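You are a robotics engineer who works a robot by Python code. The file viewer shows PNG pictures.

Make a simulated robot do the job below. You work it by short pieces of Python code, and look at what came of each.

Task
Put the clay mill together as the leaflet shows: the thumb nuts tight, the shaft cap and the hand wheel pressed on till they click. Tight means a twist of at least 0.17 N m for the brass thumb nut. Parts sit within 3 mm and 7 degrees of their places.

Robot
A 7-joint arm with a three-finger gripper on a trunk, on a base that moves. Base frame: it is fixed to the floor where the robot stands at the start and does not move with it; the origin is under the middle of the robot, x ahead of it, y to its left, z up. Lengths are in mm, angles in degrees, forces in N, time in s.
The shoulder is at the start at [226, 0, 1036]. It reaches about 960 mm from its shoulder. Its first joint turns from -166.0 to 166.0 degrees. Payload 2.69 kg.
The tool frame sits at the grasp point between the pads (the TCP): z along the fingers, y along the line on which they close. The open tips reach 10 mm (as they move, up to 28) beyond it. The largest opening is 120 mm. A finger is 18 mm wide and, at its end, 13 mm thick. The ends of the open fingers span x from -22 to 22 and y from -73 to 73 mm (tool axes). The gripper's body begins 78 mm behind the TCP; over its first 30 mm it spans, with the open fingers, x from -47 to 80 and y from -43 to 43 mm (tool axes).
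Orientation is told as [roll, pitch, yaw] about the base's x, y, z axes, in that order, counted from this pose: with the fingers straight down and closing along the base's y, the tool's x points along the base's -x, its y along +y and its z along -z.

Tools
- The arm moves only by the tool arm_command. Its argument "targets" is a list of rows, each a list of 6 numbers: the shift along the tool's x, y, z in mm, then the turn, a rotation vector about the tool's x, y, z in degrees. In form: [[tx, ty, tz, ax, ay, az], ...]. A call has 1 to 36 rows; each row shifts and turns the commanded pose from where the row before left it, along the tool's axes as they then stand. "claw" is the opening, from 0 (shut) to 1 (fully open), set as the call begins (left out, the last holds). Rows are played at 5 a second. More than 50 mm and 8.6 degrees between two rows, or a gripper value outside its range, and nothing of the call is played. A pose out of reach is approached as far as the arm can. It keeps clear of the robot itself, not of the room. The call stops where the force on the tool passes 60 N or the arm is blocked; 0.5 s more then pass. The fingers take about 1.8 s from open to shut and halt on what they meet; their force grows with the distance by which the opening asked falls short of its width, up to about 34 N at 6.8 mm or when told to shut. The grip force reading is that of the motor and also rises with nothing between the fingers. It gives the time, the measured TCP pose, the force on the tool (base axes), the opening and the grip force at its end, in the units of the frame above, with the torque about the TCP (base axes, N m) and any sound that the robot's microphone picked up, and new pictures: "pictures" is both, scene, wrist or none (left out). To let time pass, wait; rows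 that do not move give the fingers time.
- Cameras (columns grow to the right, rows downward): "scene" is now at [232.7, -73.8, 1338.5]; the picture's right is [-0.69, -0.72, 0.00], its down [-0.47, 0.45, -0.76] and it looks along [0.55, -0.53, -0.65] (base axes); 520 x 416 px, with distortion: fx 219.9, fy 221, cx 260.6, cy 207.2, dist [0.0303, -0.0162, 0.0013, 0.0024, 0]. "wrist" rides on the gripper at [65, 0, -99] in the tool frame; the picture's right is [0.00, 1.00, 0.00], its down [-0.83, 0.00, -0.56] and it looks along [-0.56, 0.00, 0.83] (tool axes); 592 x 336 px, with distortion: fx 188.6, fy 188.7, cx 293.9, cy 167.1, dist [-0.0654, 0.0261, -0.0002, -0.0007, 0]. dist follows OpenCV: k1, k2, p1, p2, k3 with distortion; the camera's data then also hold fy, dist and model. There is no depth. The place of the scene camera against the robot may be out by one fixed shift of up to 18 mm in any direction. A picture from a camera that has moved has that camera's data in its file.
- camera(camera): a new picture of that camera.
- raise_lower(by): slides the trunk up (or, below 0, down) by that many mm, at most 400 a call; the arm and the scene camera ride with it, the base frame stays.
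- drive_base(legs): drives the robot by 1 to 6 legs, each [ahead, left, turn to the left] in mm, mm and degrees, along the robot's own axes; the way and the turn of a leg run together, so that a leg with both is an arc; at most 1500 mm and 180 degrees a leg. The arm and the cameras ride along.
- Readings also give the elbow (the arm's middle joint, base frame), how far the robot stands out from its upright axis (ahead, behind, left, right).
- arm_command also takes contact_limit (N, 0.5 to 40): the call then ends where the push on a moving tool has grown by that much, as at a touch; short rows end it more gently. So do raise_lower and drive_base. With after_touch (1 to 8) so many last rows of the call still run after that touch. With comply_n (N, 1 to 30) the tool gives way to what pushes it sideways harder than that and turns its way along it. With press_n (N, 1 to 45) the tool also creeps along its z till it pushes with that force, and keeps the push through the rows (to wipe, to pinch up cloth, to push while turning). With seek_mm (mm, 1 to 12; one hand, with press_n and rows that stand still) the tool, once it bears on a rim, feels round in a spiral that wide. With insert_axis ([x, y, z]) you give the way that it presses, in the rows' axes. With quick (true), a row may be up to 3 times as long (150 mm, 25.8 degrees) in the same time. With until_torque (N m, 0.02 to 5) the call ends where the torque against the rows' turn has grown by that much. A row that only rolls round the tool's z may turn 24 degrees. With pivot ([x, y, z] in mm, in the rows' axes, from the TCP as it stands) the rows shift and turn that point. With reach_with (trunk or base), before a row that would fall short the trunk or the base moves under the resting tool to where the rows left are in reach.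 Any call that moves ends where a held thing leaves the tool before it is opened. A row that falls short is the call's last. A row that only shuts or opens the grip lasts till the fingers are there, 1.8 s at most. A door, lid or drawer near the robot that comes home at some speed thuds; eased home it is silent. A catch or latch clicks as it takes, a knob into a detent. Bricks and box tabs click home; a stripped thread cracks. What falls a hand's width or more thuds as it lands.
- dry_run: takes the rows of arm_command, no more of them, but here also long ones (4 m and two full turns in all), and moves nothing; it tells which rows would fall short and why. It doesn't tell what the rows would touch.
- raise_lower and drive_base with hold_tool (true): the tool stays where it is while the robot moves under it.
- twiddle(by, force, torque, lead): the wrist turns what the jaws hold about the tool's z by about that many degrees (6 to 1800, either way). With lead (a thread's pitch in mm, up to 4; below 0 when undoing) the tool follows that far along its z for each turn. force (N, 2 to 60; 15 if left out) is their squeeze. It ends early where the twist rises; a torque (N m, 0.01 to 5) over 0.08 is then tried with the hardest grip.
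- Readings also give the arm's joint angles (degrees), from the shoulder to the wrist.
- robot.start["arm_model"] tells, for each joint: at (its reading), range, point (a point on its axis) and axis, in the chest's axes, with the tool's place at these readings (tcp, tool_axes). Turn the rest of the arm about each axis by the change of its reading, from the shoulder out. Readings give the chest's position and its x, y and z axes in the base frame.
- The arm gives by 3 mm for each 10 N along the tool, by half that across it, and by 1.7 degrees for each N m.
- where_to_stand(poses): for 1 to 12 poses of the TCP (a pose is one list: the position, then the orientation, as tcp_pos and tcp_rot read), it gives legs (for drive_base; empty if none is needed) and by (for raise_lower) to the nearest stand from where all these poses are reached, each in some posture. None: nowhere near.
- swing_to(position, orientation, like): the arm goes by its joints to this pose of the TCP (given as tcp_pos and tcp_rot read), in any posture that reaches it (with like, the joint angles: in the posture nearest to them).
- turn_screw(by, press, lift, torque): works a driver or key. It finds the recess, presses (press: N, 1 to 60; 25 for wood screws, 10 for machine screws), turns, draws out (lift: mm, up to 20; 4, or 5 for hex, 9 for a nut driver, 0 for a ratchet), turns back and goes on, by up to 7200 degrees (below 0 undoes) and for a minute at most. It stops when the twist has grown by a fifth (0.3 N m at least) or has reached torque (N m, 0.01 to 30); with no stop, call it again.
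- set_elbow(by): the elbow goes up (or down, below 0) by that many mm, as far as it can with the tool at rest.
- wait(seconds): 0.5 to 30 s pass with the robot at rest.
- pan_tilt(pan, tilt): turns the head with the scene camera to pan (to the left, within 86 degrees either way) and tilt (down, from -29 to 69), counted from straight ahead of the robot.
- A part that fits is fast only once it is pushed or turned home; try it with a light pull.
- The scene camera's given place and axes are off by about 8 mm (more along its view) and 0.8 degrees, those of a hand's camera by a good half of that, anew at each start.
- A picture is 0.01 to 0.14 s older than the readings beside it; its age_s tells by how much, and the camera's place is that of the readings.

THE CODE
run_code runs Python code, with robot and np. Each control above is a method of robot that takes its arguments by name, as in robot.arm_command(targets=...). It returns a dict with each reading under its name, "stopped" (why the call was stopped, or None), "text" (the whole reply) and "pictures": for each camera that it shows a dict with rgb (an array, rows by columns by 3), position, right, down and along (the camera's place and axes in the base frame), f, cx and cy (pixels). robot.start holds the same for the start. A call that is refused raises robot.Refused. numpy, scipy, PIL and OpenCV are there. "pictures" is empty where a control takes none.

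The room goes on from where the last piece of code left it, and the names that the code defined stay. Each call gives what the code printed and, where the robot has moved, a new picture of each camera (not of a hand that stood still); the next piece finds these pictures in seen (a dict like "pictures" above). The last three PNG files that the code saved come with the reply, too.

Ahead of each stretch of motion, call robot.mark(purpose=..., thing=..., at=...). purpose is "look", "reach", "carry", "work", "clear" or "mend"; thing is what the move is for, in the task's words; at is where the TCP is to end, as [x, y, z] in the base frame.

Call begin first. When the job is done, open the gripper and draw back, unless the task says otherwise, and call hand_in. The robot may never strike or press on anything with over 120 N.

Request:
begin()

```text
The code runs in /workdir/runs/start0.
time_s: 0.0
tcp_pos: [299.0, -424.7, 1101.2]
tcp_rot: [0.0, 0.1, 0.0]
contact_force: [-0.6, 0.9, 0.0]
wrist_torque: [0.05, 0.01, 0.01]
width: 120.1
grip_force: 0.1
joint angles: [22.5, 118.3, 66.9, 98.2, 57.4, 105.9, 48.8]
elbow: [505.5, -150.4, 1217.8]
trunk travel left (down, up): [-613.0, 0.0]
robot x, y, heading: [-1.6, 0.2, 0.0]
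stands out: [576.0, 306.0, 306.0, 506.0]
chest position: [125.6, 0.6, 1035.8]
chest axes: [[1.0, 0.0, 0.0], [0.0, 1.0, 0.0], [0.0, 0.0, 1.0]]
head pan, tilt: [-43.9, 40.3]
at 0 s; pictures: scene, wrist
```

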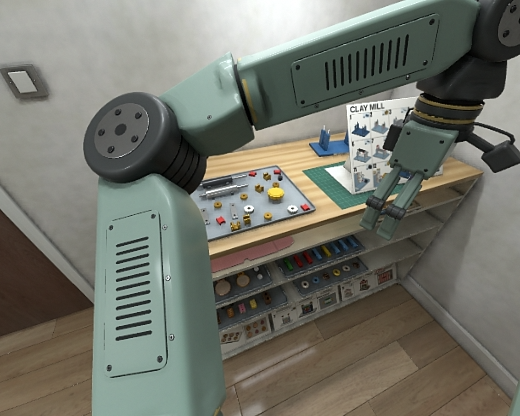

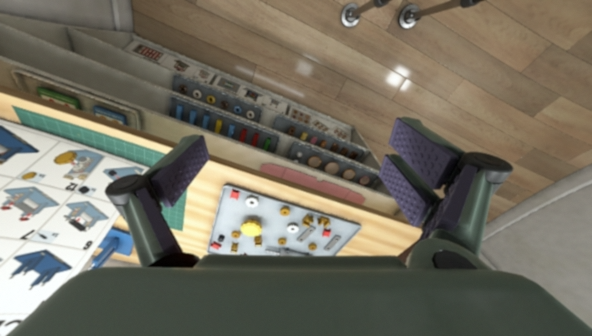

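```python
from PIL import Image
import cv2, json
s=robot.start
for k,v in s.items():
    if k!='pictures': print(k,v)
for c,p in s['pictures'].items():
    print(c,{k:v for k,v in p.items() if k!='rgb'})
def save(im,name,sc=2,box=None):
    a=im['rgb'] if isinstance(im,dict) else im
    if box: a=a[box[1]:box[3],box[0]:box[2]]
    a=cv2.resize(a,None,fx=sc,fy=sc,interpolation=cv2.INTER_CUBIC)
    Image.fromarray(a).save(name)
save(s['pictures']['scene'],'a.png',4,(180,80,500,280))
save(s['pictures']['wrist'],'b.png',3,(0,90,420,336))
```

```text
stopped None
text time_s: 0.0
tcp_pos: [299.0, -424.7, 1101.2]
tcp_rot: [0.0, 0.1, 0.0]
contact_force: [-0.6, 0.9, 0.0]
wrist_torque: [0.05, 0.01, 0.01]
width: 120.1
grip_force: 0.1
joint angles: [22.5, 118.3, 66.9, 98.2, 57.4, 105.9, 48.8]
elbow: [505.5, -150.4, 1217.8]
trunk travel left (down, up): [-613.0, 0.0]
robot x, y, heading: [-1.6, 0.2, 0.0]
stands out: [576.0, 306.0, 306.0, 506.0]
chest position: [125.6, 0.6, 1035.8]
chest axes: [[1.0, 0.0, 0.0], [0.0, 1.0, 0.0], [0.0, 0.0, 1.0]]
head pan, tilt: [-43.9, 40.3]
time_s 0.0
tcp_pos [299.0, -424.7, 1101.2]
tcp_rot [0.0, 0.1, 0.0]
contact_force [-0.6, 0.9, 0.0]
wrist_torque [0.05, 0.01, 0.01]
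width 120.1
grip_force 0.1
joint angles [22.5, 118.3, 66.9, 98.2, 57.4, 105.9, 48.8]
elbow [505.5, -150.4, 1217.8]
trunk travel left (down, up) [-613.0, 0.0]
robot x, y, heading [-1.6, 0.2, 0.0]
stands out [576.0, 306.0, 306.0, 506.0]
chest position [125.6, 0.6, 1035.8]
chest axes [[1.0, 0.0, 0.0], [0.0, 1.0, 0.0], [0.0, 0.0, 1.0]]
head pan, tilt [-43.9, 40.3]
arm_model {'at': [22.45, 118.28, 66.89, 98.2, 57.39, 105.93, 48.77], 'range': [[-164.0, 164.0], [-66.0, 124.0], [-147.0, 147.0], [2.0, 147.0], [-164.0, 164.0], [-115.0, 115.0], [-172.0, 172.0]], 'point': [[100.0, 0.0, 100.0], [100.0, 0.0, 0.0], [187.9, -36.3, 51.2], [374.6, -148.6, 182.7], [327.3, -247.5, 232.6], [172.2, -424.5, 299.9], [172.2, -424.6, 229.9]], 'axis': [[0.0, 0.0, -1.0], [-0.3819, -0.9242, 0.0], [0.8139, -0.3363, 0.4737], [0.2528, -0.5292, -0.81], [-0.6338, -0.7231, 0.2746], [0.752, -0.6591, 0.0], [-0.0001, 0.0, -1.0]], 'slides': [False, False, False, False, False, False, False], 'tcp': [172.2, -424.6, 64.5], 'tool_axes': [[-1.0, 0.0, 0.0001], [0.0, 1.0, 0.0], [-0.0001, 0.0, -1.0]]}
scene {'position': array([ 232.7,  -73.8, 1338.5]), 'right': array([-0.6932, -0.7207,  0.    ]), 'down': array([-0.4666,  0.4488, -0.7621]), 'along': array([ 0.5493, -0.5283, -0.6474]), 'f': 219.9, 'cx': 260.6, 'cy': 207.2, 'fy': 221.0, 'dist': array([ 0.0303, -0.0162,  0.0013,  0.0024,  0.    ]), 'model': 'radial', 'age_s': 0.016}
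wrist {'position': array([ 233.4, -426.8, 1198.7]), 'right': array([-4.9e-03,  1.0e+00, -5.0e-04]), 'down': array([0.8313, 0.0043, 0.5558]), 'along': array([ 0.5557,  0.0023, -0.8313]), 'f': 188.6, 'cx': 293.9, 'cy': 167.1, 'fy': 188.7, 'dist': array([-0.0654,  0.0261, -0.0002, -0.0007,  0.    ]), 'model': 'radial', 'age_s': 0.026}
at 0 s; pictures: a.png, b.png
```

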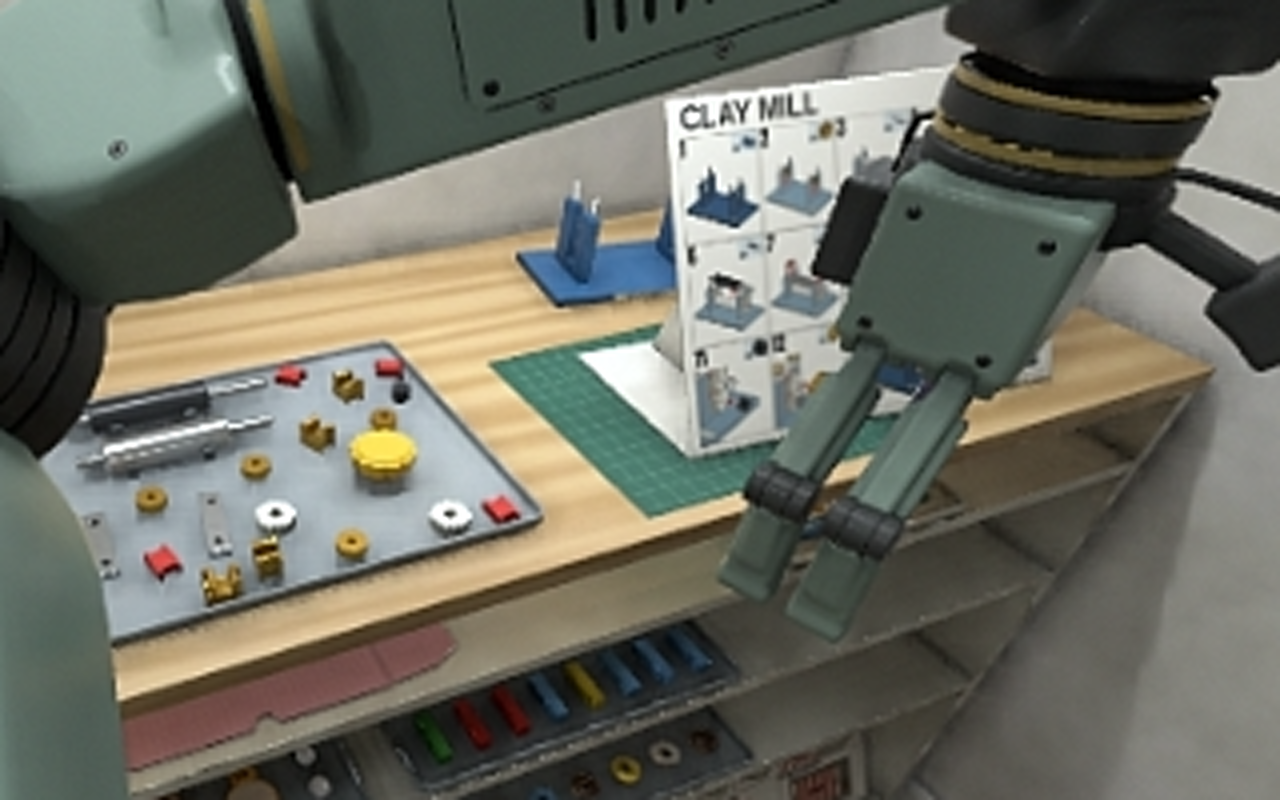

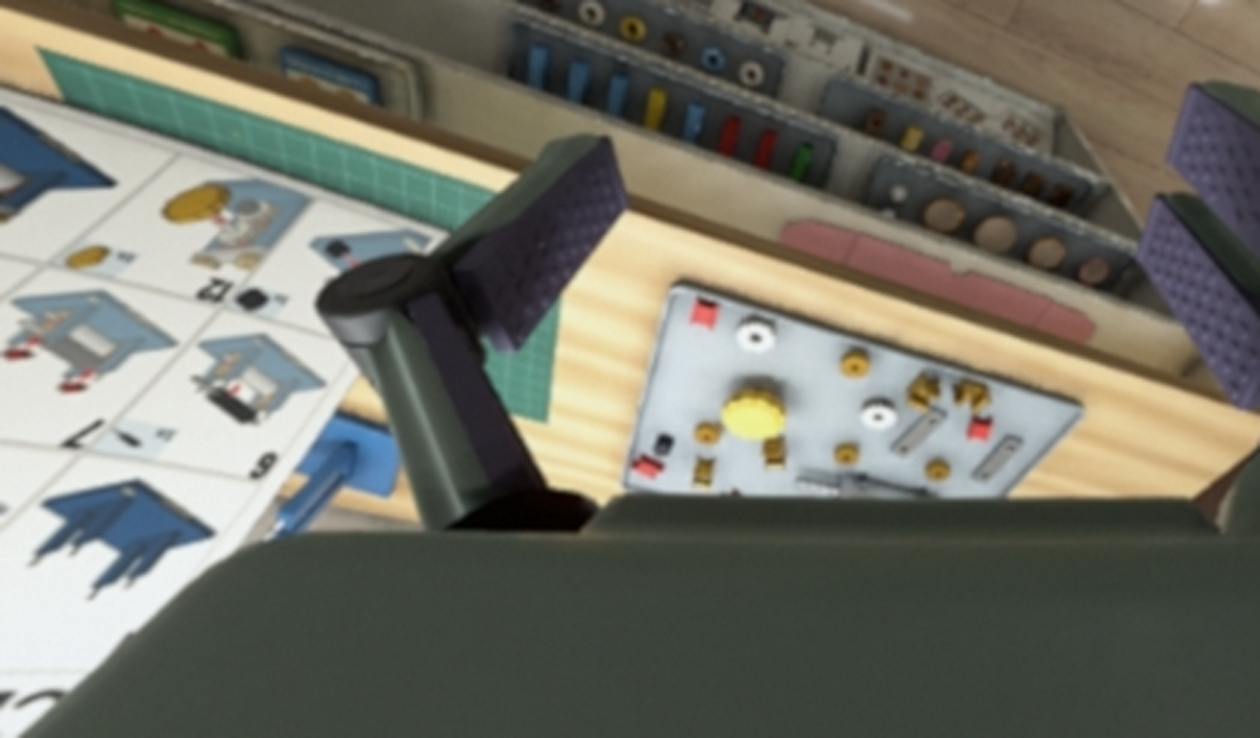

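```python
from scipy.spatial.transform import Rotation as Rot
np.set_printoptions(precision=2,suppress=True,linewidth=150)
R0=np.diag([-1.,1,-1])
def Rm(rpy): return Rot.from_euler('xyz',rpy,degrees=True).as_matrix()@R0
def rpy(R): return Rot.from_matrix(R@R0.T).as_euler('xyz',degrees=True)
def KD(p): return np.array([[p['f'],0,p['cx']],[0,p['fy'],p['cy']],[0,0,1.]]),np.array(p['dist'],float)
def CR(p):
    M=np.array([p['right'],p['down'],p['along']]).T
    u,_,vt=np.linalg.svd(M); return u@vt
def ray(p,uv):
    K,D=KD(p)
    n=cv2.undistortPointsIter(np.array([[uv]],float),K,D,None,None,(3,100,1e-9))[0,0]
    d=CR(p)@np.array([n[0],n[1],1]); return d/np.linalg.norm(d)
def proj(p,X):
    K,D=KD(p); X=np.atleast_2d(np.array(X,float))
    Xc=(X-p['position'])@CR(p)
    return cv2.projectPoints(Xc.reshape(-1,1,3),np.zeros(3),np.zeros(3),K,D)[0].reshape(-1,2).squeeze()
def onz(p,uv,z):
    d=ray(p,uv); return p['position']+d*(z-p['position'][2])/d[2]
def tri(obs):
    A=np.zeros((3,3));b=np.zeros(3)
    for p,uv in obs:
        d=ray(p,uv);M=np.eye(3)-np.outer(d,d);A+=M;b+=M@p['position']
    X=np.linalg.solve(A,b)
    return X,[np.round(proj(p,X)-np.array(uv),1) for p,uv in obs]
S0=s['pictures']['scene'];W0=s['pictures']['wrist']
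f1=lambda x,y:(180+x/4-.375,80+y/4-.375)
f2=lambda x,y:(x/3-.33,90+y/3-.33)
for n,a,b in [('traycorner',(541,518),(675,283)),('mat far',(491,364),(548,421)),('wheel',(383,452),(754,412)),('gear',(450,516),(754,336)),('gear2',(275,514),(877,413)),('red',(502,509),(704,313)),('basecorner',(556,305),(388,496))]:
    print(n,tri([(S0,f1(*a)),(W0,f2(*b))]))
```

```text
traycorner (array([ 505.84, -585.02,  862.2 ]), [array([-0., -0.]), array([ 0. , -0.1])])
mat far (array([ 684.87, -749.52,  858.63]), [array([0. , 0.7]), array([-0.5,  0.9])])
wheel (array([ 641.46, -539.05,  877.78]), [array([0.1, 0.7]), array([-0.3,  0.9])])
gear (array([ 557.02, -529.54,  865.95]), [array([-0. , -0.1]), array([ 0.1, -0.2])])
gear2 (array([ 662.04, -430.44,  860.12]), [array([0.1, 0.3]), array([-0.1,  0.4])])
red (array([ 531.76, -565.72,  867.3 ]), [array([-0., -0.]), array([ 0., -0.])])
basecorner (array([ 662.72, -822.77,  930.77]), [array([ 1.6, -4.6]), array([ 7.9, -6.6])])
at 0 s; pictures: none, as the robot has not moved
```

```python
def plan(p,z,x0,x1,y0,y1,res=1.0,grid=100,name=None):
    xs=np.arange(x1,x0,-res); ys=np.arange(y1,y0,-res)
    YY,XX=np.meshgrid(ys,xs)
    P=np.stack([XX,YY,np.full_like(XX,z)],-1).reshape(-1,3)
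    uv=proj(p,P).reshape(len(xs),len(ys),2).astype(np.float32)
    im=cv2.remap(p['rgb'],uv[...,0],uv[...,1],cv2.INTER_CUBIC)
    if grid:
        for x in np.arange(np.ceil(x0/grid)*grid,x1,grid):
            r=int((x1-x)/res); cv2.line(im,(0,r),(im.shape[1],r),(255,0,255),1); cv2.putText(im,f'x{x:.0f}',(0,r-2),0,.45,(255,0,0),1)
        for y in np.arange(np.ceil(y0/grid)*grid,y1,grid):
            c=int((y1-y)/res); cv2.line(im,(c,0),(c,im.shape[0]),(255,0,255),1); cv2.putText(im,f'y{y:.0f}',(c+2,12),0,.45,(255,0,0),1)
    if name: Image.fromarray(im).save(name)
    return im
plan(S0,857,0,1200,-1400,0,1.2,name='a.png')
for n,a in [('leaflet BL',(693,456)),('leaflet BR',(1052,378)),('table corner near R',(1212,369)),('table far R',(1085,308)),('edge',(120,698)),('base c1',(556,305)),('base c2',(518,257))]:
    print(n,onz(S0,f1(*a),857))
```

```text
leaflet BL [ 464.5  -759.82  857.  ]
leaflet BR [  282.32 -1137.05   857.  ]
table corner near R [  175.6  -1273.03   857.  ]
table far R [  299.9 -1331.7   857. ]
edge [ 596.45 -232.42  857.  ]
base c1 [ 718.59 -913.43  857.  ]
base c2 [ 826.93 -986.52  857.  ]
at 0 s; pictures: a.png
```

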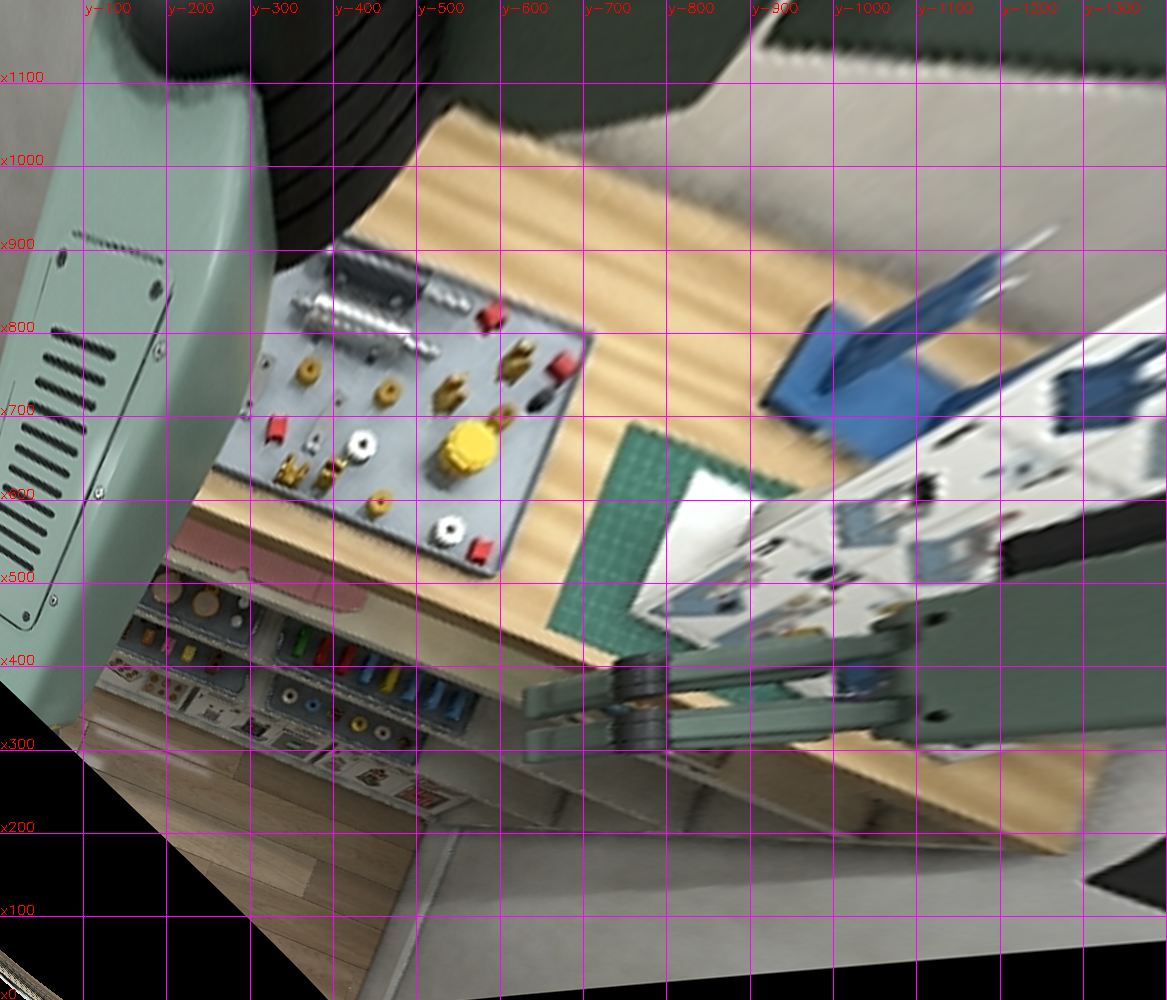

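```python
PSI=-22.0
RB=Rot.from_euler('z',PSI,degrees=True).as_matrix()   # bench axes (n,u,z) in base frame
toB=lambda p: np.array(p,float)@RB
frB=lambda p: np.array(p,float)@RB.T
def onplane(p,uv,nrm,d0):
    d=ray(p,uv); nrm=np.array(nrm,float); return p['position']+d*(d0-nrm@p['position'])/(nrm@d)
BL=onz(S0,f1(693,456),859);BR=onz(S0,f1(1052,378),859)
print(toB(BL),toB(BR))
e=(BR-BL)/np.linalg.norm(BR-BL)
TL=onplane(S0,f1(668,100),e,e@BL);print('TL',toB(TL),np.linalg.norm(TL-BL))
for n,a in [('edge',(120,698)),('cornerR',(1212,369)),('farR',(1085,308)),('back1',(110,310)),('back2',(660,211)),('c1',(556,305)),('c2',(518,257)),('c3',(675,288)),('tray1',(541,520)),('tray2',(385,345))]:
    print(n,toB(onz(S0,f1(*a),857)))
AM=s['arm_model']
def fk(q,chest=None,cax=None):
    T=np.eye(4); pts=[]
    for i in range(7):
        a=np.array(AM['axis'][i]);a=a/np.linalg.norm(a);p=np.array(AM['point'][i])
        pts.append(T[:3,:3]@p+T[:3,3])
        R=Rot.from_rotvec(a*np.radians(q[i]-AM['at'][i])).as_matrix()
        M=np.eye(4);M[:3,:3]=R;M[:3,3]=p-R@p;T=T@M
    tcp=T[:3,:3]@np.array(AM['tcp'])+T[:3,3];Rt=T[:3,:3]@np.array(AM['tool_axes']).T
    pts=np.array(pts)
    if chest is not None:
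        C=np.array(cax).T; pts=pts@C.T+chest; tcp=C@tcp+chest; Rt=C@Rt
    return tcp,Rt,pts
print(fk([0]*7))
print(fk(s['joint angles'],np.array(s['chest position']),s['chest axes']))
import inspect
print([m for m in dir(robot) if not m.startswith('_')])
```

```text
[ 713.36 -528.21  859.  ] [ 685.86 -944.48  859.  ]
TL [ 863.52 -538.12 1119.38] 300.74465235040293
edge [640.09   7.94 857.  ]
cornerR [  639.69 -1114.55   857.  ]
farR [  776.92 -1122.38   857.  ]
back1 [1190.3   -95.97  857.  ]
back2 [1189.12 -863.45  857.  ]
c1 [1008.44 -577.73  857.  ]
c2 [1136.27 -604.91  857.  ]
c3 [ 991.45 -731.25  857.  ]
tray1 [ 690.62 -355.52  857.  ]
tray2 [1000.08 -356.41  857.  ]
(array([  99.93,   -0.11, -955.4 ]), array([[-1., -0., -0.],
       [-0.,  1.,  0.],
       [ 0.,  0., -1.]]), array([[ 100.  ,    0.  ,  100.  ],
       [ 100.  ,    0.  ,    0.  ],
       [ 100.03,    0.02, -108.01],
       [ 135.3 ,   -0.08, -360.03],
       [ 100.1 ,   -0.04, -475.23],
       [  99.99,   -0.06, -720.  ],
       [  99.91,   -0.12, -790.  ]]))
(array([ 297.39, -424.18, 1100.32]), array([[-1.,  0.,  0.],
       [ 0.,  1., -0.],
       [-0., -0., -1.]]), array([[ 225.6 ,    0.6 , 1135.8 ],
       [ 225.6 ,    0.6 , 1035.8 ],
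       [ 313.45,  -35.77, 1087.03],
       [ 500.01, -148.22, 1218.6 ],
       [ 452.62, -247.08, 1268.48],
       [ 297.35, -423.96, 1335.72],
       [ 297.36, -424.09, 1265.72]]))
['Refused', 'start']
at 0 s; pictures: none, as the robot has not moved
```

```python
robot.mark(purpose="look",thing="floor beside the robot and the leaflet",at=[299,-425,1101])
r=robot.pan_tilt(pan=-80,tilt=50)
print(r['text'])
S1=r['pictures']['scene']
save(S1,'a.png',2)
```

```text
time_s: 1.4
tcp_pos: [299.0, -424.7, 1101.2]
tcp_rot: [0.0, 0.1, 0.0]
contact_force: [0.1, -0.5, -0.3]
wrist_torque: [0.01, -0.02, -0.01]
width: 120.1
grip_force: 0.1
joint angles: [22.5, 118.3, 66.9, 98.2, 57.4, 105.9, 48.8]
elbow: [505.5, -150.4, 1217.8]
trunk travel left (down, up): [-613.0, 0.0]
robot x, y, heading: [-1.6, 0.2, 0.0]
stands out: [576.0, 306.0, 306.0, 506.0]
chest position: [125.6, 0.6, 1035.8]
chest axes: [[1.0, 0.0, 0.0], [0.0, 1.0, 0.0], [0.0, 0.0, 1.0]]
head pan, tilt: [-80.0, 50.0]
at 1 s; pictures: scene, wrist, a.png
```

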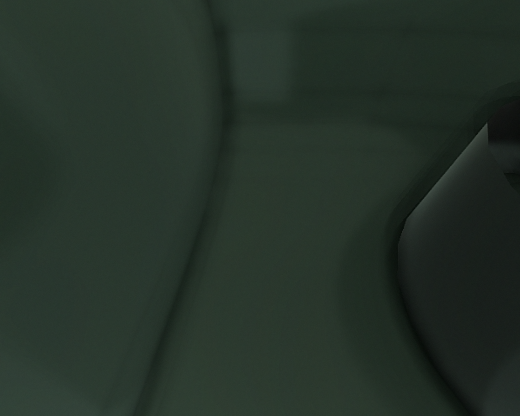

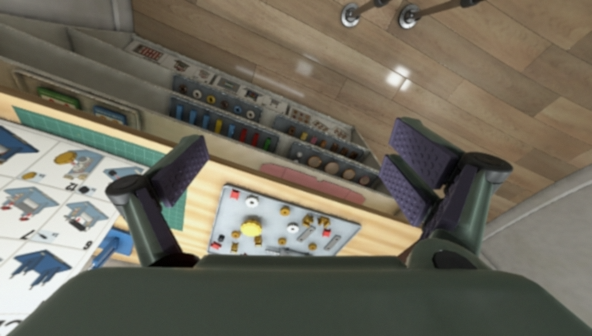

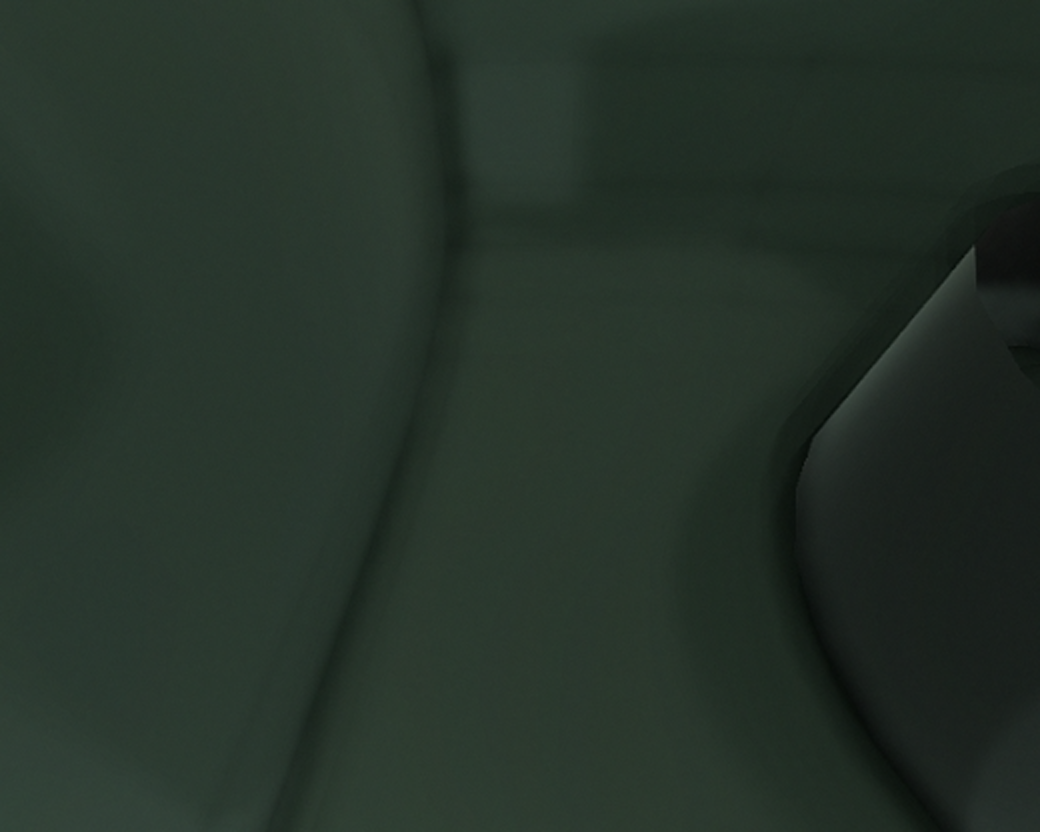

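```python
print({k:v for k,v in S1.items() if k!='rgb'})
def arc_leg(dx,dy,dth):
    # leg [ahead,left,turn] whose arc ends at (dx,dy) in the robot's starting axes
    t=np.radians(dth)
    if abs(t)<1e-6: return [dx,dy,dth]
    M=np.array([[np.sin(t),-(1-np.cos(t))],[1-np.cos(t),np.sin(t)]])/t
    a=np.linalg.solve(M,[dx,dy]); return [float(a[0]),float(a[1]),float(dth)]
goal=frB([150,-380,0]);print(goal)
leg=arc_leg(goal[0]+1.6,goal[1]-0.2,PSI);print(leg)
robot.mark(purpose="look",thing="leaflet",at=list(frB([449,-805,1101])))
robot.pan_tilt(pan=-20,tilt=35)
r=robot.drive_base(legs=[leg])
print(r['text'])
S2=r['pictures']['scene']
save(S2,'a.png',2.5)
```

```text
{'position': array([ 172.5,  -93.8, 1321.4]), 'right': array([-0.98, -0.17,  0.  ]), 'down': array([-0.13,  0.75, -0.64]), 'along': array([ 0.11, -0.63, -0.77]), 'f': 219.9, 'cx': 260.6, 'cy': 207.2, 'fy': 221.0, 'dist': array([ 0.03, -0.02,  0.  ,  0.  ,  0.  ]), 'model': 'radial', 'age_s': 0.039}
[  -3.27 -408.52    0.  ]
[76.81644816486266, -404.0080090071149, -22.0]
time_s: 6.8
tcp_pos: [107.1, -909.9, 1101.8]
tcp_rot: [0.0, 0.0, -22.8]
contact_force: [-0.2, -0.2, -0.1]
wrist_torque: [0.01, -0.01, 0.01]
width: 120.1
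grip_force: 0.0
joint angles: [22.5, 118.3, 66.9, 98.2, 57.4, 106.0, 48.8]
elbow: [399.6, -735.0, 1218.7]
trunk travel left (down, up): [-613.0, 0.0]
robot x, y, heading: [-3.8, -402.7, -22.8]
stands out: [576.0, 306.0, 306.0, 506.0]
chest position: [111.7, -450.9, 1036.0]
chest axes: [[0.922, -0.3872, 0.0], [0.3872, 0.922, -0.0004], [0.0001, 0.0003, 1.0]]
head pan, tilt: [-20.1, 35.0]
at 7 s; pictures: scene, wrist, a.png
```

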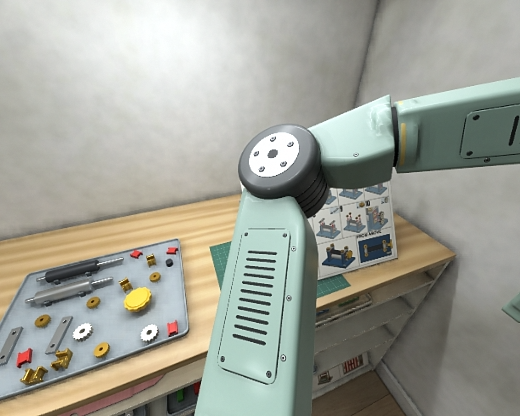

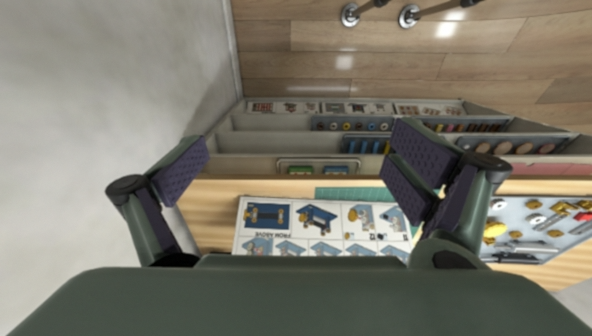

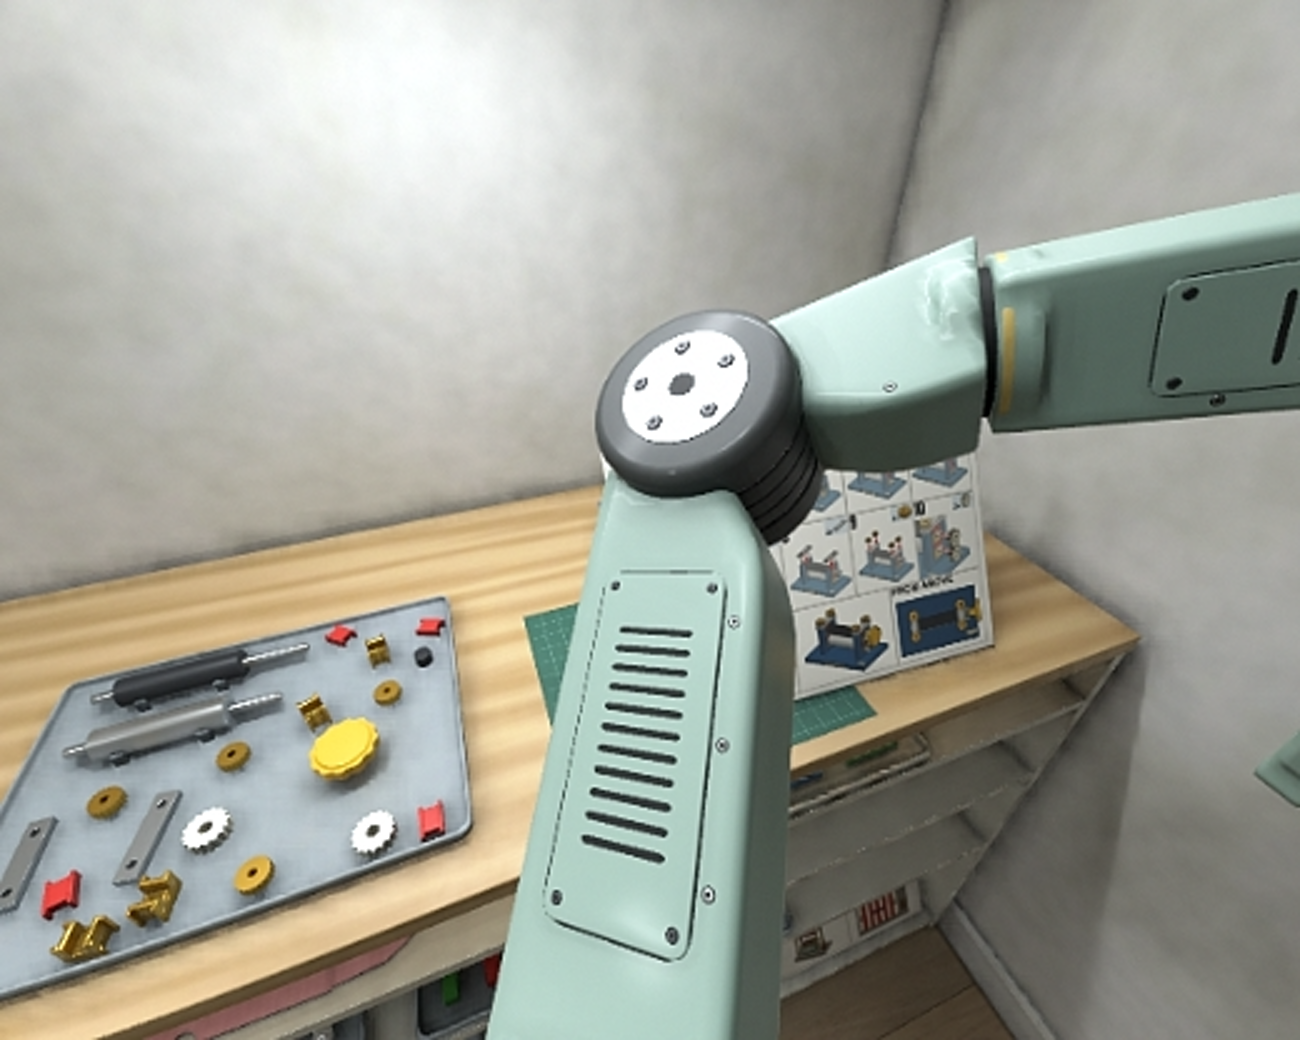

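```python
W2=seen['wrist']
st=r
print('BR',toB(tri([(S2,(994/2.5-.3,645/2.5-.3)),(W2,(240,196))])[0]),tri([(S2,(994/2.5-.3,645/2.5-.3)),(W2,(240,196))])[1])
print('BR2',toB(tri([(S0,f1(1052,378)),(W2,(240,196))])[0]))
print('traycorner',toB(tri([(S0,f1(541,520)),(S2,(470/2.5-.3,833/2.5-.3)),(W0,f2(675,283))])[0]))
def pose(r=None):
    r=r or st
    return np.array(r['tcp_pos'],float),Rm(r['tcp_rot'])
def rows_for(wps,p0,R0_,step=45,astep=8.0,smooth=0):
    # wps: list of (pos,R); returns rows along a (corner-rounded) path
    P=[np.array(p0,float)];Rs=[Rot.from_matrix(R0_)]
    for p,R in wps:
        P.append(np.array(p,float));Rs.append(Rot.from_matrix(R))
    dp=[];dr=[]
    for i in range(len(P)-1):
        rv=(Rs[i].inv()*Rs[i+1]).as_rotvec()
        c=max(np.linalg.norm(P[i+1]-P[i])/step,np.degrees(np.linalg.norm(rv))/astep,1e-3)
        n=max(2,int(np.ceil(c*20)))
        for k in range(n):
            t=k/n;dp.append(P[i]+(P[i+1]-P[i])*t);dr.append(Rs[i]*Rot.from_rotvec(rv*t))
    dp.append(P[-1]);dr.append(Rs[-1]);dp=np.array(dp)
    if smooth and len(wps)>1:
        w=int(smooth*20);N=len(dp);q=dp.copy()
        for k in range(N):
            h=min(w,k,N-1-k);q[k]=dp[k-h:k+h+1].mean(0)
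        dp=q
    c=[0]
    for k in range(1,len(dp)):
        c.append(c[-1]+max(np.linalg.norm(dp[k]-dp[k-1])/step,np.degrees((dr[k-1].inv()*dr[k]).magnitude())/astep,1e-9))
    c=np.array(c);n=max(1,int(np.ceil(c[-1]-1e-6)))
    rows=[];p=P[0];R=Rs[0]
    for t in np.linspace(0,c[-1],n+1)[1:]:
        k=min(max(np.searchsorted(c,t),1),len(c)-1);f=(t-c[k-1])/(c[k]-c[k-1])
        pn=dp[k-1]+(dp[k]-dp[k-1])*f;Rn=dr[k-1]*Rot.from_rotvec((dr[k-1].inv()*dr[k]).as_rotvec()*f)
        rows.append([float(v) for v in list(R.inv().apply(pn-p))+list(np.degrees((R.inv()*Rn).as_rotvec()))]);p,R=pn,Rn
    return rows
def brief(r):
    p,R=pose(r)
    print('t',r['time_s'],'B',toB(p),'rot',r['tcp_rot'],'F',r['contact_force'],'T',r['wrist_torque'],'w',r['width'],'g',r['grip_force'],'stop',r['stopped'])
    print('   q',r['joint angles'],'elbowB',toB(r['elbow']),'chestz',r['chest position'][2], {k:v for k,v in r.items() if k not in s and k!='pictures'})
def go(wps,step=45,astep=8.0,smooth=0.8,dry=False,extra=(),**kw):
    global st
    p,R=pose()
    rows=rows_for(wps,p,R,step,astep,smooth)+[list(e) for e in extra]
    if dry:
        d=robot.dry_run(targets=rows);print(len(rows),'rows',d['text']);return d
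    while rows:
        r=robot.arm_command(targets=rows[:36],**kw);rows=rows[36:];st=r
        if r['stopped']: break
    brief(r)
    return r
hl=np.array([0.998,-0.066,0]);vl=0.5*hl+np.array([0,0,.866]);nl=-.866*hl+np.array([0,0,.5]);el=np.array([-0.066,-0.998,0])
L0=np.array([699.6,-736.4,859])
Rl=Rm([0,-26,PSI-3.8])
CAM=np.array([65,0,-99.])
def tcp_for_cam(c,R): return np.array(c)-R@CAM
pl1=tcp_for_cam(frB(L0+150*vl+170*nl),Rl);pl2=tcp_for_cam(frB(L0+285*vl+170*nl),Rl)
print(toB(pl1),toB(pl2))
d=go([(pl1,Rl),(pl2,Rl)],dry=True);print(d.keys())
```

```text
BR [ 677.71 -934.75  868.88] [array([0. , 0.2]), array([-0.1,  0.2])]
BR2 [ 682.34 -936.72  862.89]
traycorner [ 686.14 -353.58  860.69]
[ 729.12 -738.38 1013.41] [ 796.49 -742.84 1130.32]
10 rows every row is in reach
dict_keys(['stopped', 'text', 'every row is in reach', 'pictures'])
at 7 s; pictures: scene, wrist
```

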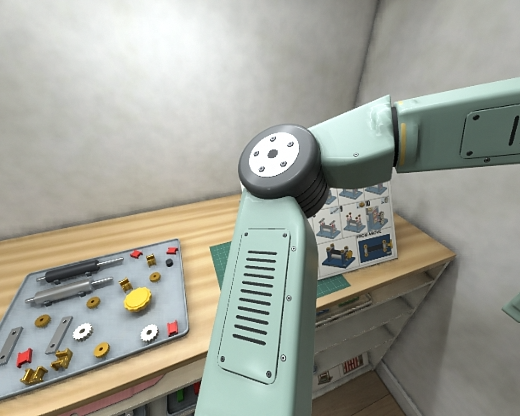

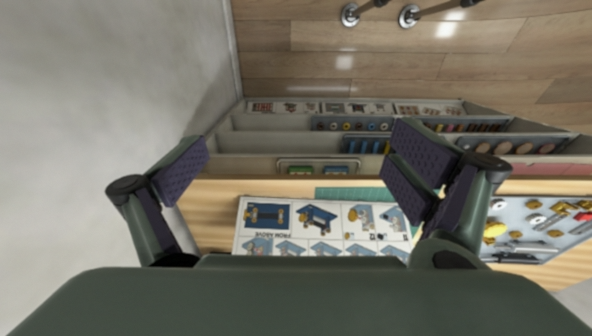

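```python
pl1=tcp_for_cam(frB(L0+145*vl+178*nl),Rl)
robot.mark(purpose="look",thing="leaflet",at=list(pl1))
r=go([(pl1,Rl)],pictures='both')
print(toB(pl1))
W3=r['pictures']['wrist'];S3=r['pictures']['scene']
def up(im,name,sc,box=None,flip=True):
    a=im['rgb'] if isinstance(im,dict) else im
    if box: a=a[box[1]:box[3],box[0]:box[2]]
    if flip: a=a[::-1,::-1]
    a=cv2.resize(np.ascontiguousarray(a),None,fx=sc,fy=sc,interpolation=cv2.INTER_LANCZOS4)
    Image.fromarray(a).save(name)
up(W3,'a.png',3,(50,0,540,270))
```

```text
t 8.8 B [ 719.98 -739.86 1013.6 ] rot [-0.1, -25.7, -25.8] F [-0.8, 0.5, -0.5] T [0.02, -0.01, 0.0] w 120.1 g 0.0 stop None
   q [-5.6, 111.6, 75.3, 110.1, 89.9, 101.7, 78.1] elbowB [ 705.75 -383.77 1177.1 ] chestz 1035.9 {"joints allow a turn about the tool's z of": [90.0, -250.0]}
[ 719.71 -737.76 1013.08]
at 9 s; pictures: scene, wrist, a.png
```

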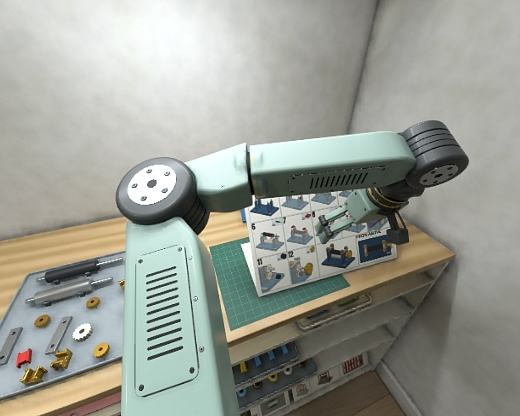

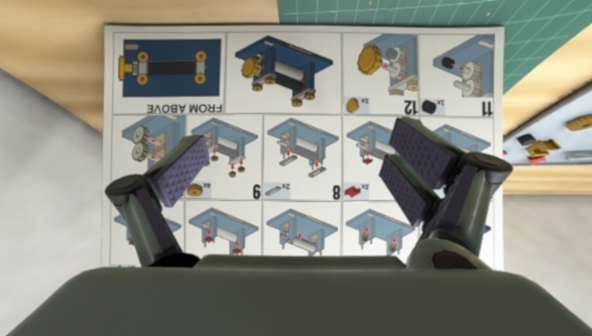

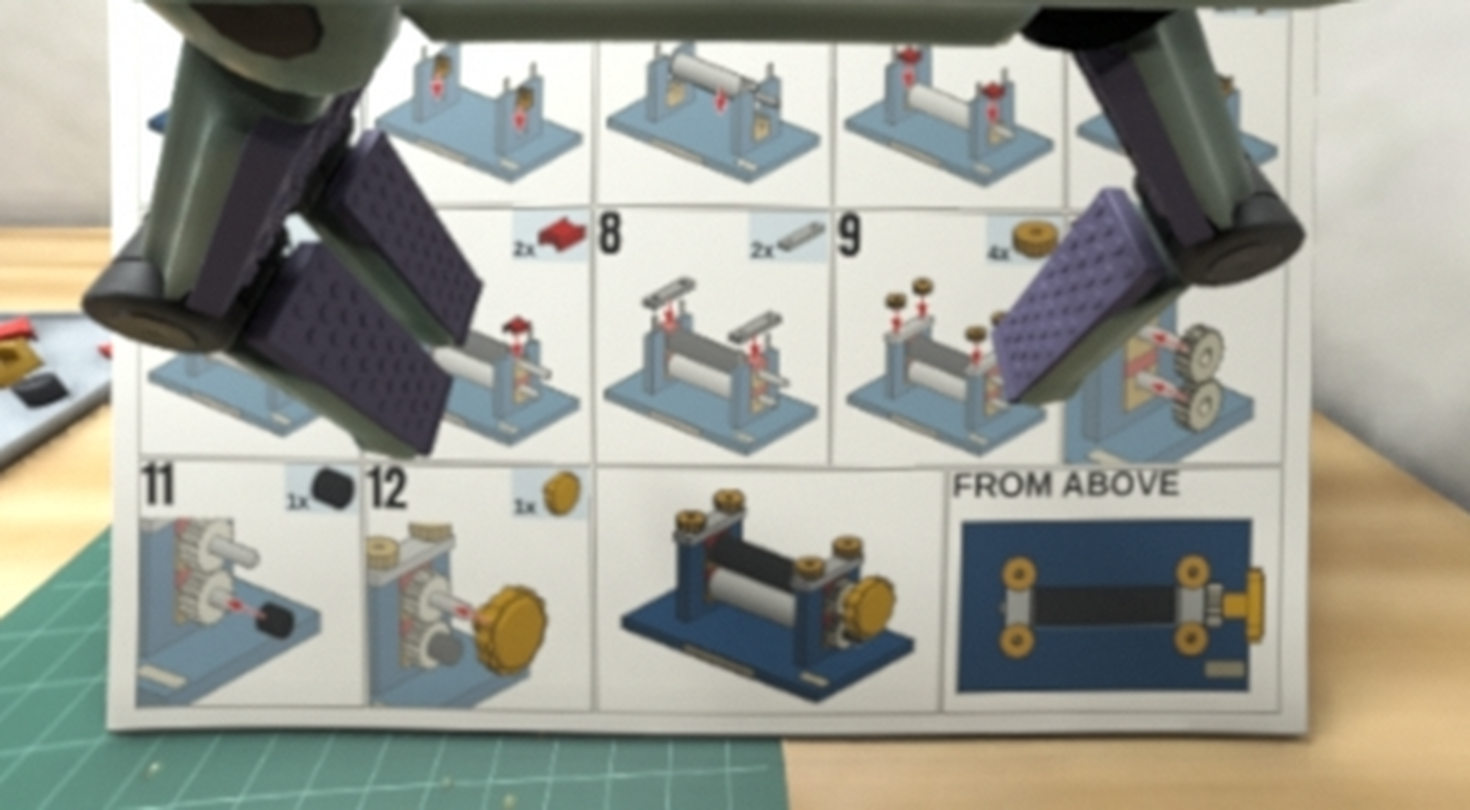

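```python
def shot(cam='wrist',n=4):
    ps=[]
    for i in range(n):
        r_=robot.camera(camera=cam);ps.append(r_['pictures'][cam])
    p=dict(ps[-1]);p['rgb']=np.mean([q['rgb'].astype(float) for q in ps],0).round().astype(np.uint8);return p
W3=shot()
def sharp(a,sig=1.0,amt=1.0):
    a=a.astype(float);return np.clip(a+amt*(a-cv2.GaussianBlur(a,(0,0),sig)),0,255).astype(np.uint8)
up(sharp(W3['rgb']),'a.png',6,(100,25,345,120))
up(sharp(W3['rgb']),'b.png',7,(335,25,505,120))
pl2=tcp_for_cam(frB(L0+275*vl+172*nl),Rl)
robot.mark(purpose="look",thing="leaflet",at=list(pl2))
r=go([(pl2,Rl)])
W4=shot()
up(sharp(W4['rgb']),'c.png',3.6,(90,0,520,200))
```

```text
t 9.9 B [ 789.55 -741.74 1123.5 ] rot [0.1, -26.0, -25.9] F [0.4, -0.7, -0.4] T [0.02, 0.03, 0.04] w 120.1 g 0.0 stop None
   q [-3.9, 117.5, 70.9, 89.8, 88.4, 106.2, 96.1] elbowB [ 687.43 -396.88 1213.6 ] chestz 1036.1 {"joints allow a turn about the tool's z of": [70.0, -260.0]}
at 10 s; pictures: scene, wrist, a.png, b.png, c.png
```

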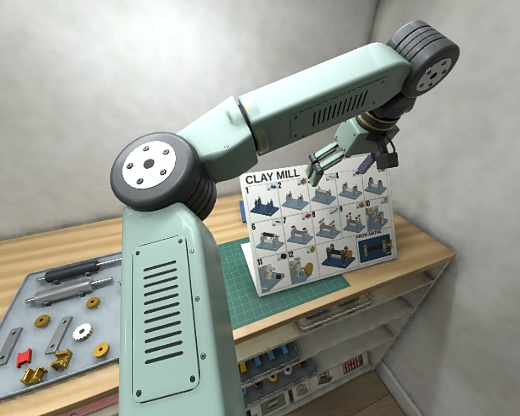

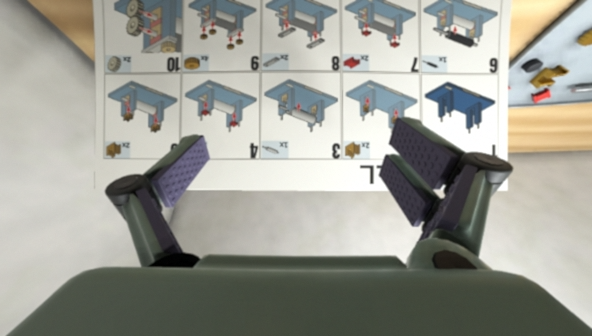

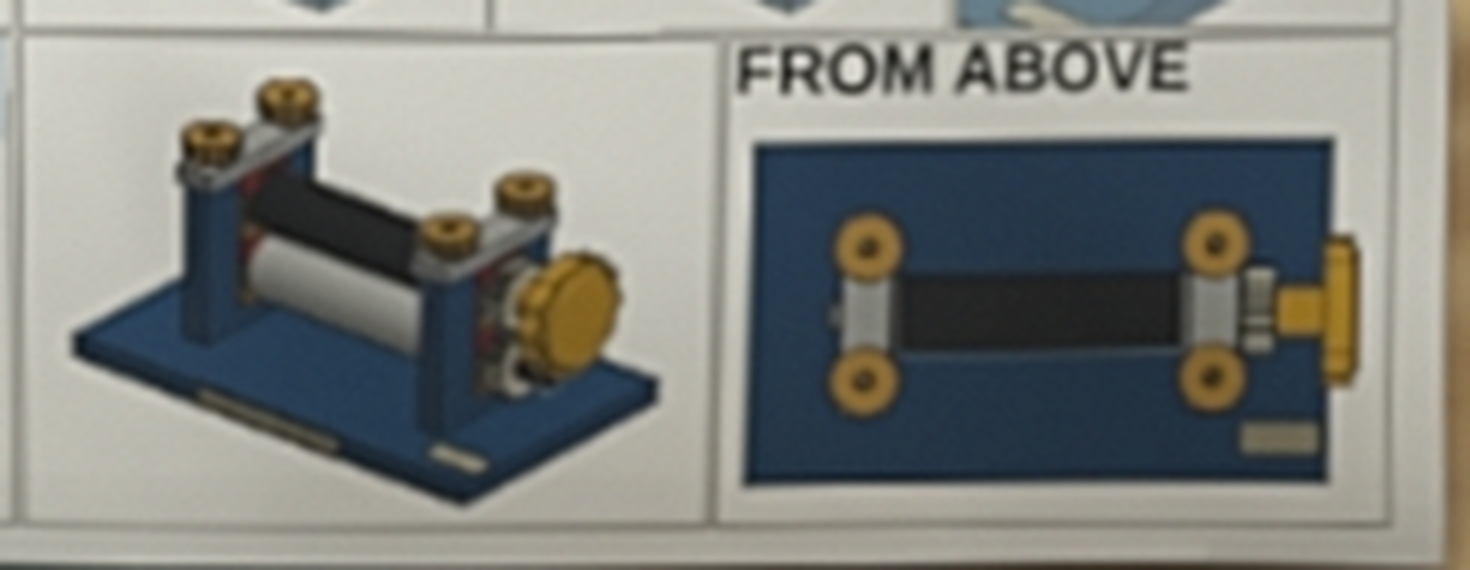

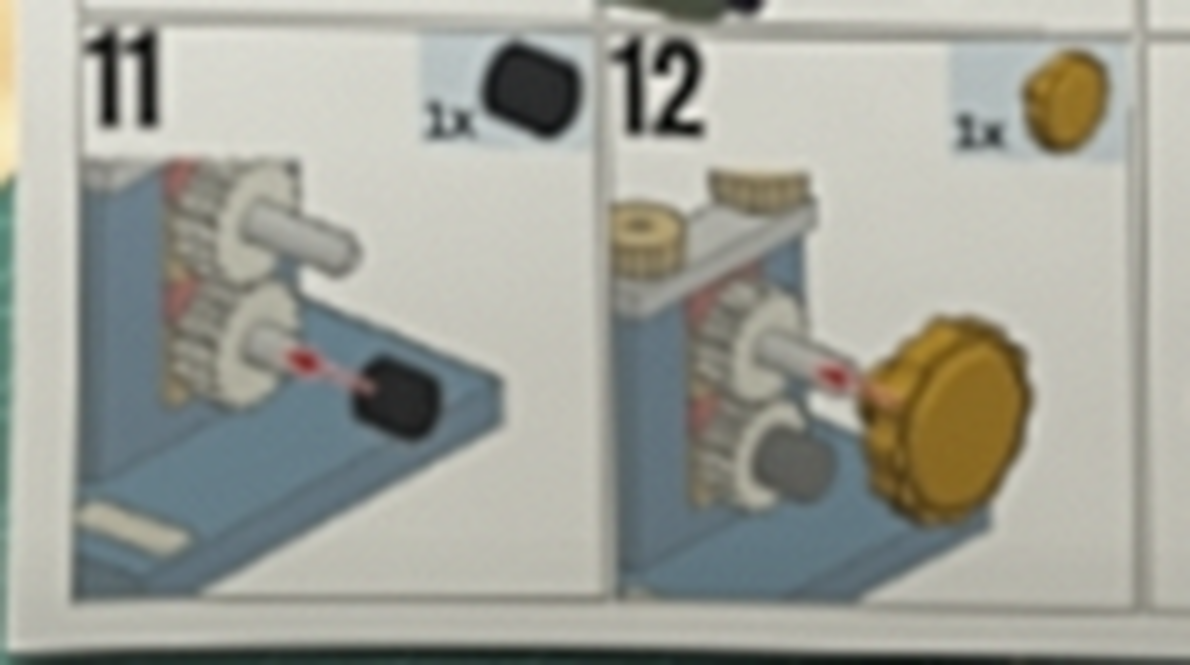

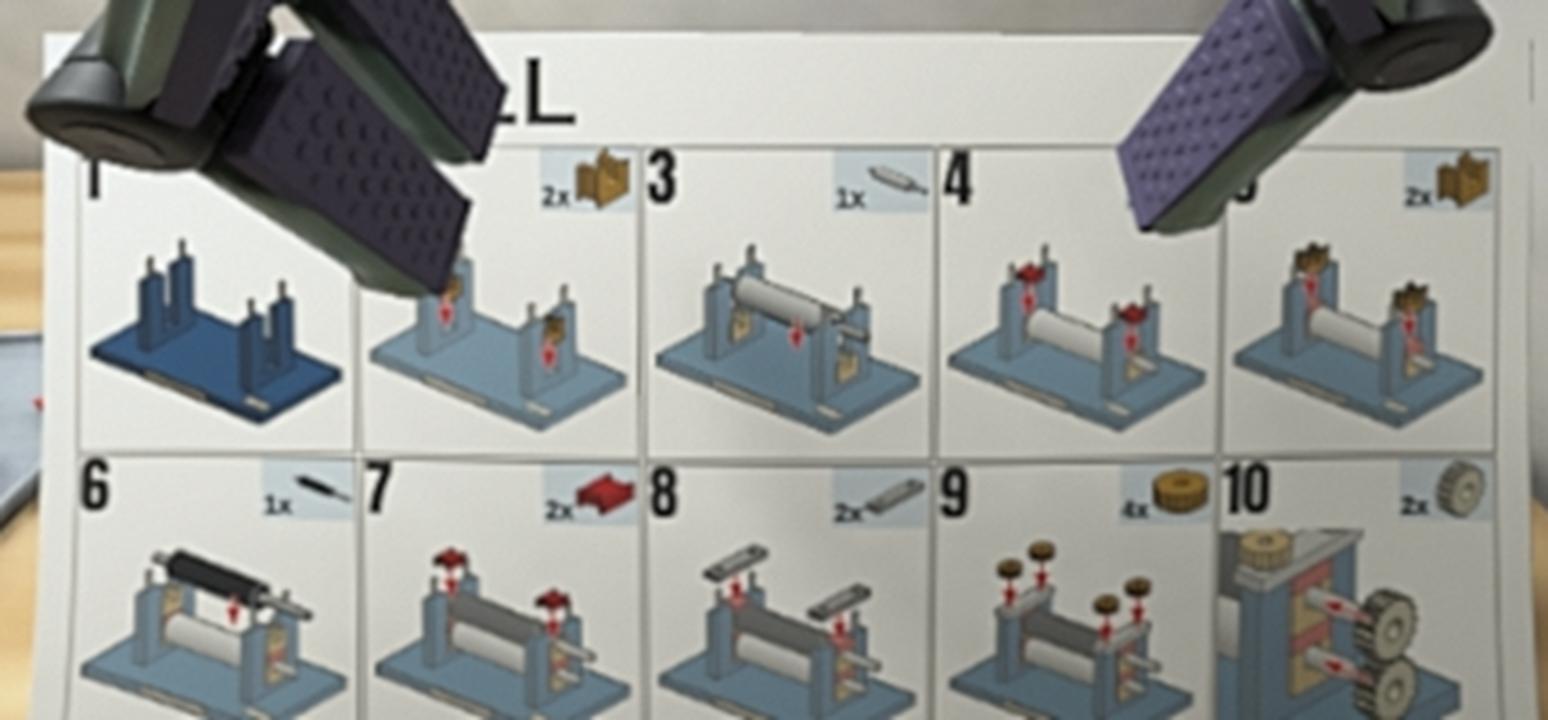

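```python
W4=shot(n=8)
up(sharp(W4['rgb'],1.2,1.3),'a.png',9,(255,72,425,165))
up(sharp(W4['rgb'],1.2,1.3),'b.png',9,(100,72,265,165))
up(sharp(W4['rgb'],1.2,1.3),'c.png',6,(100,0,345,80))
```

```text
at 10 s; pictures: a.png, b.png, c.png
```

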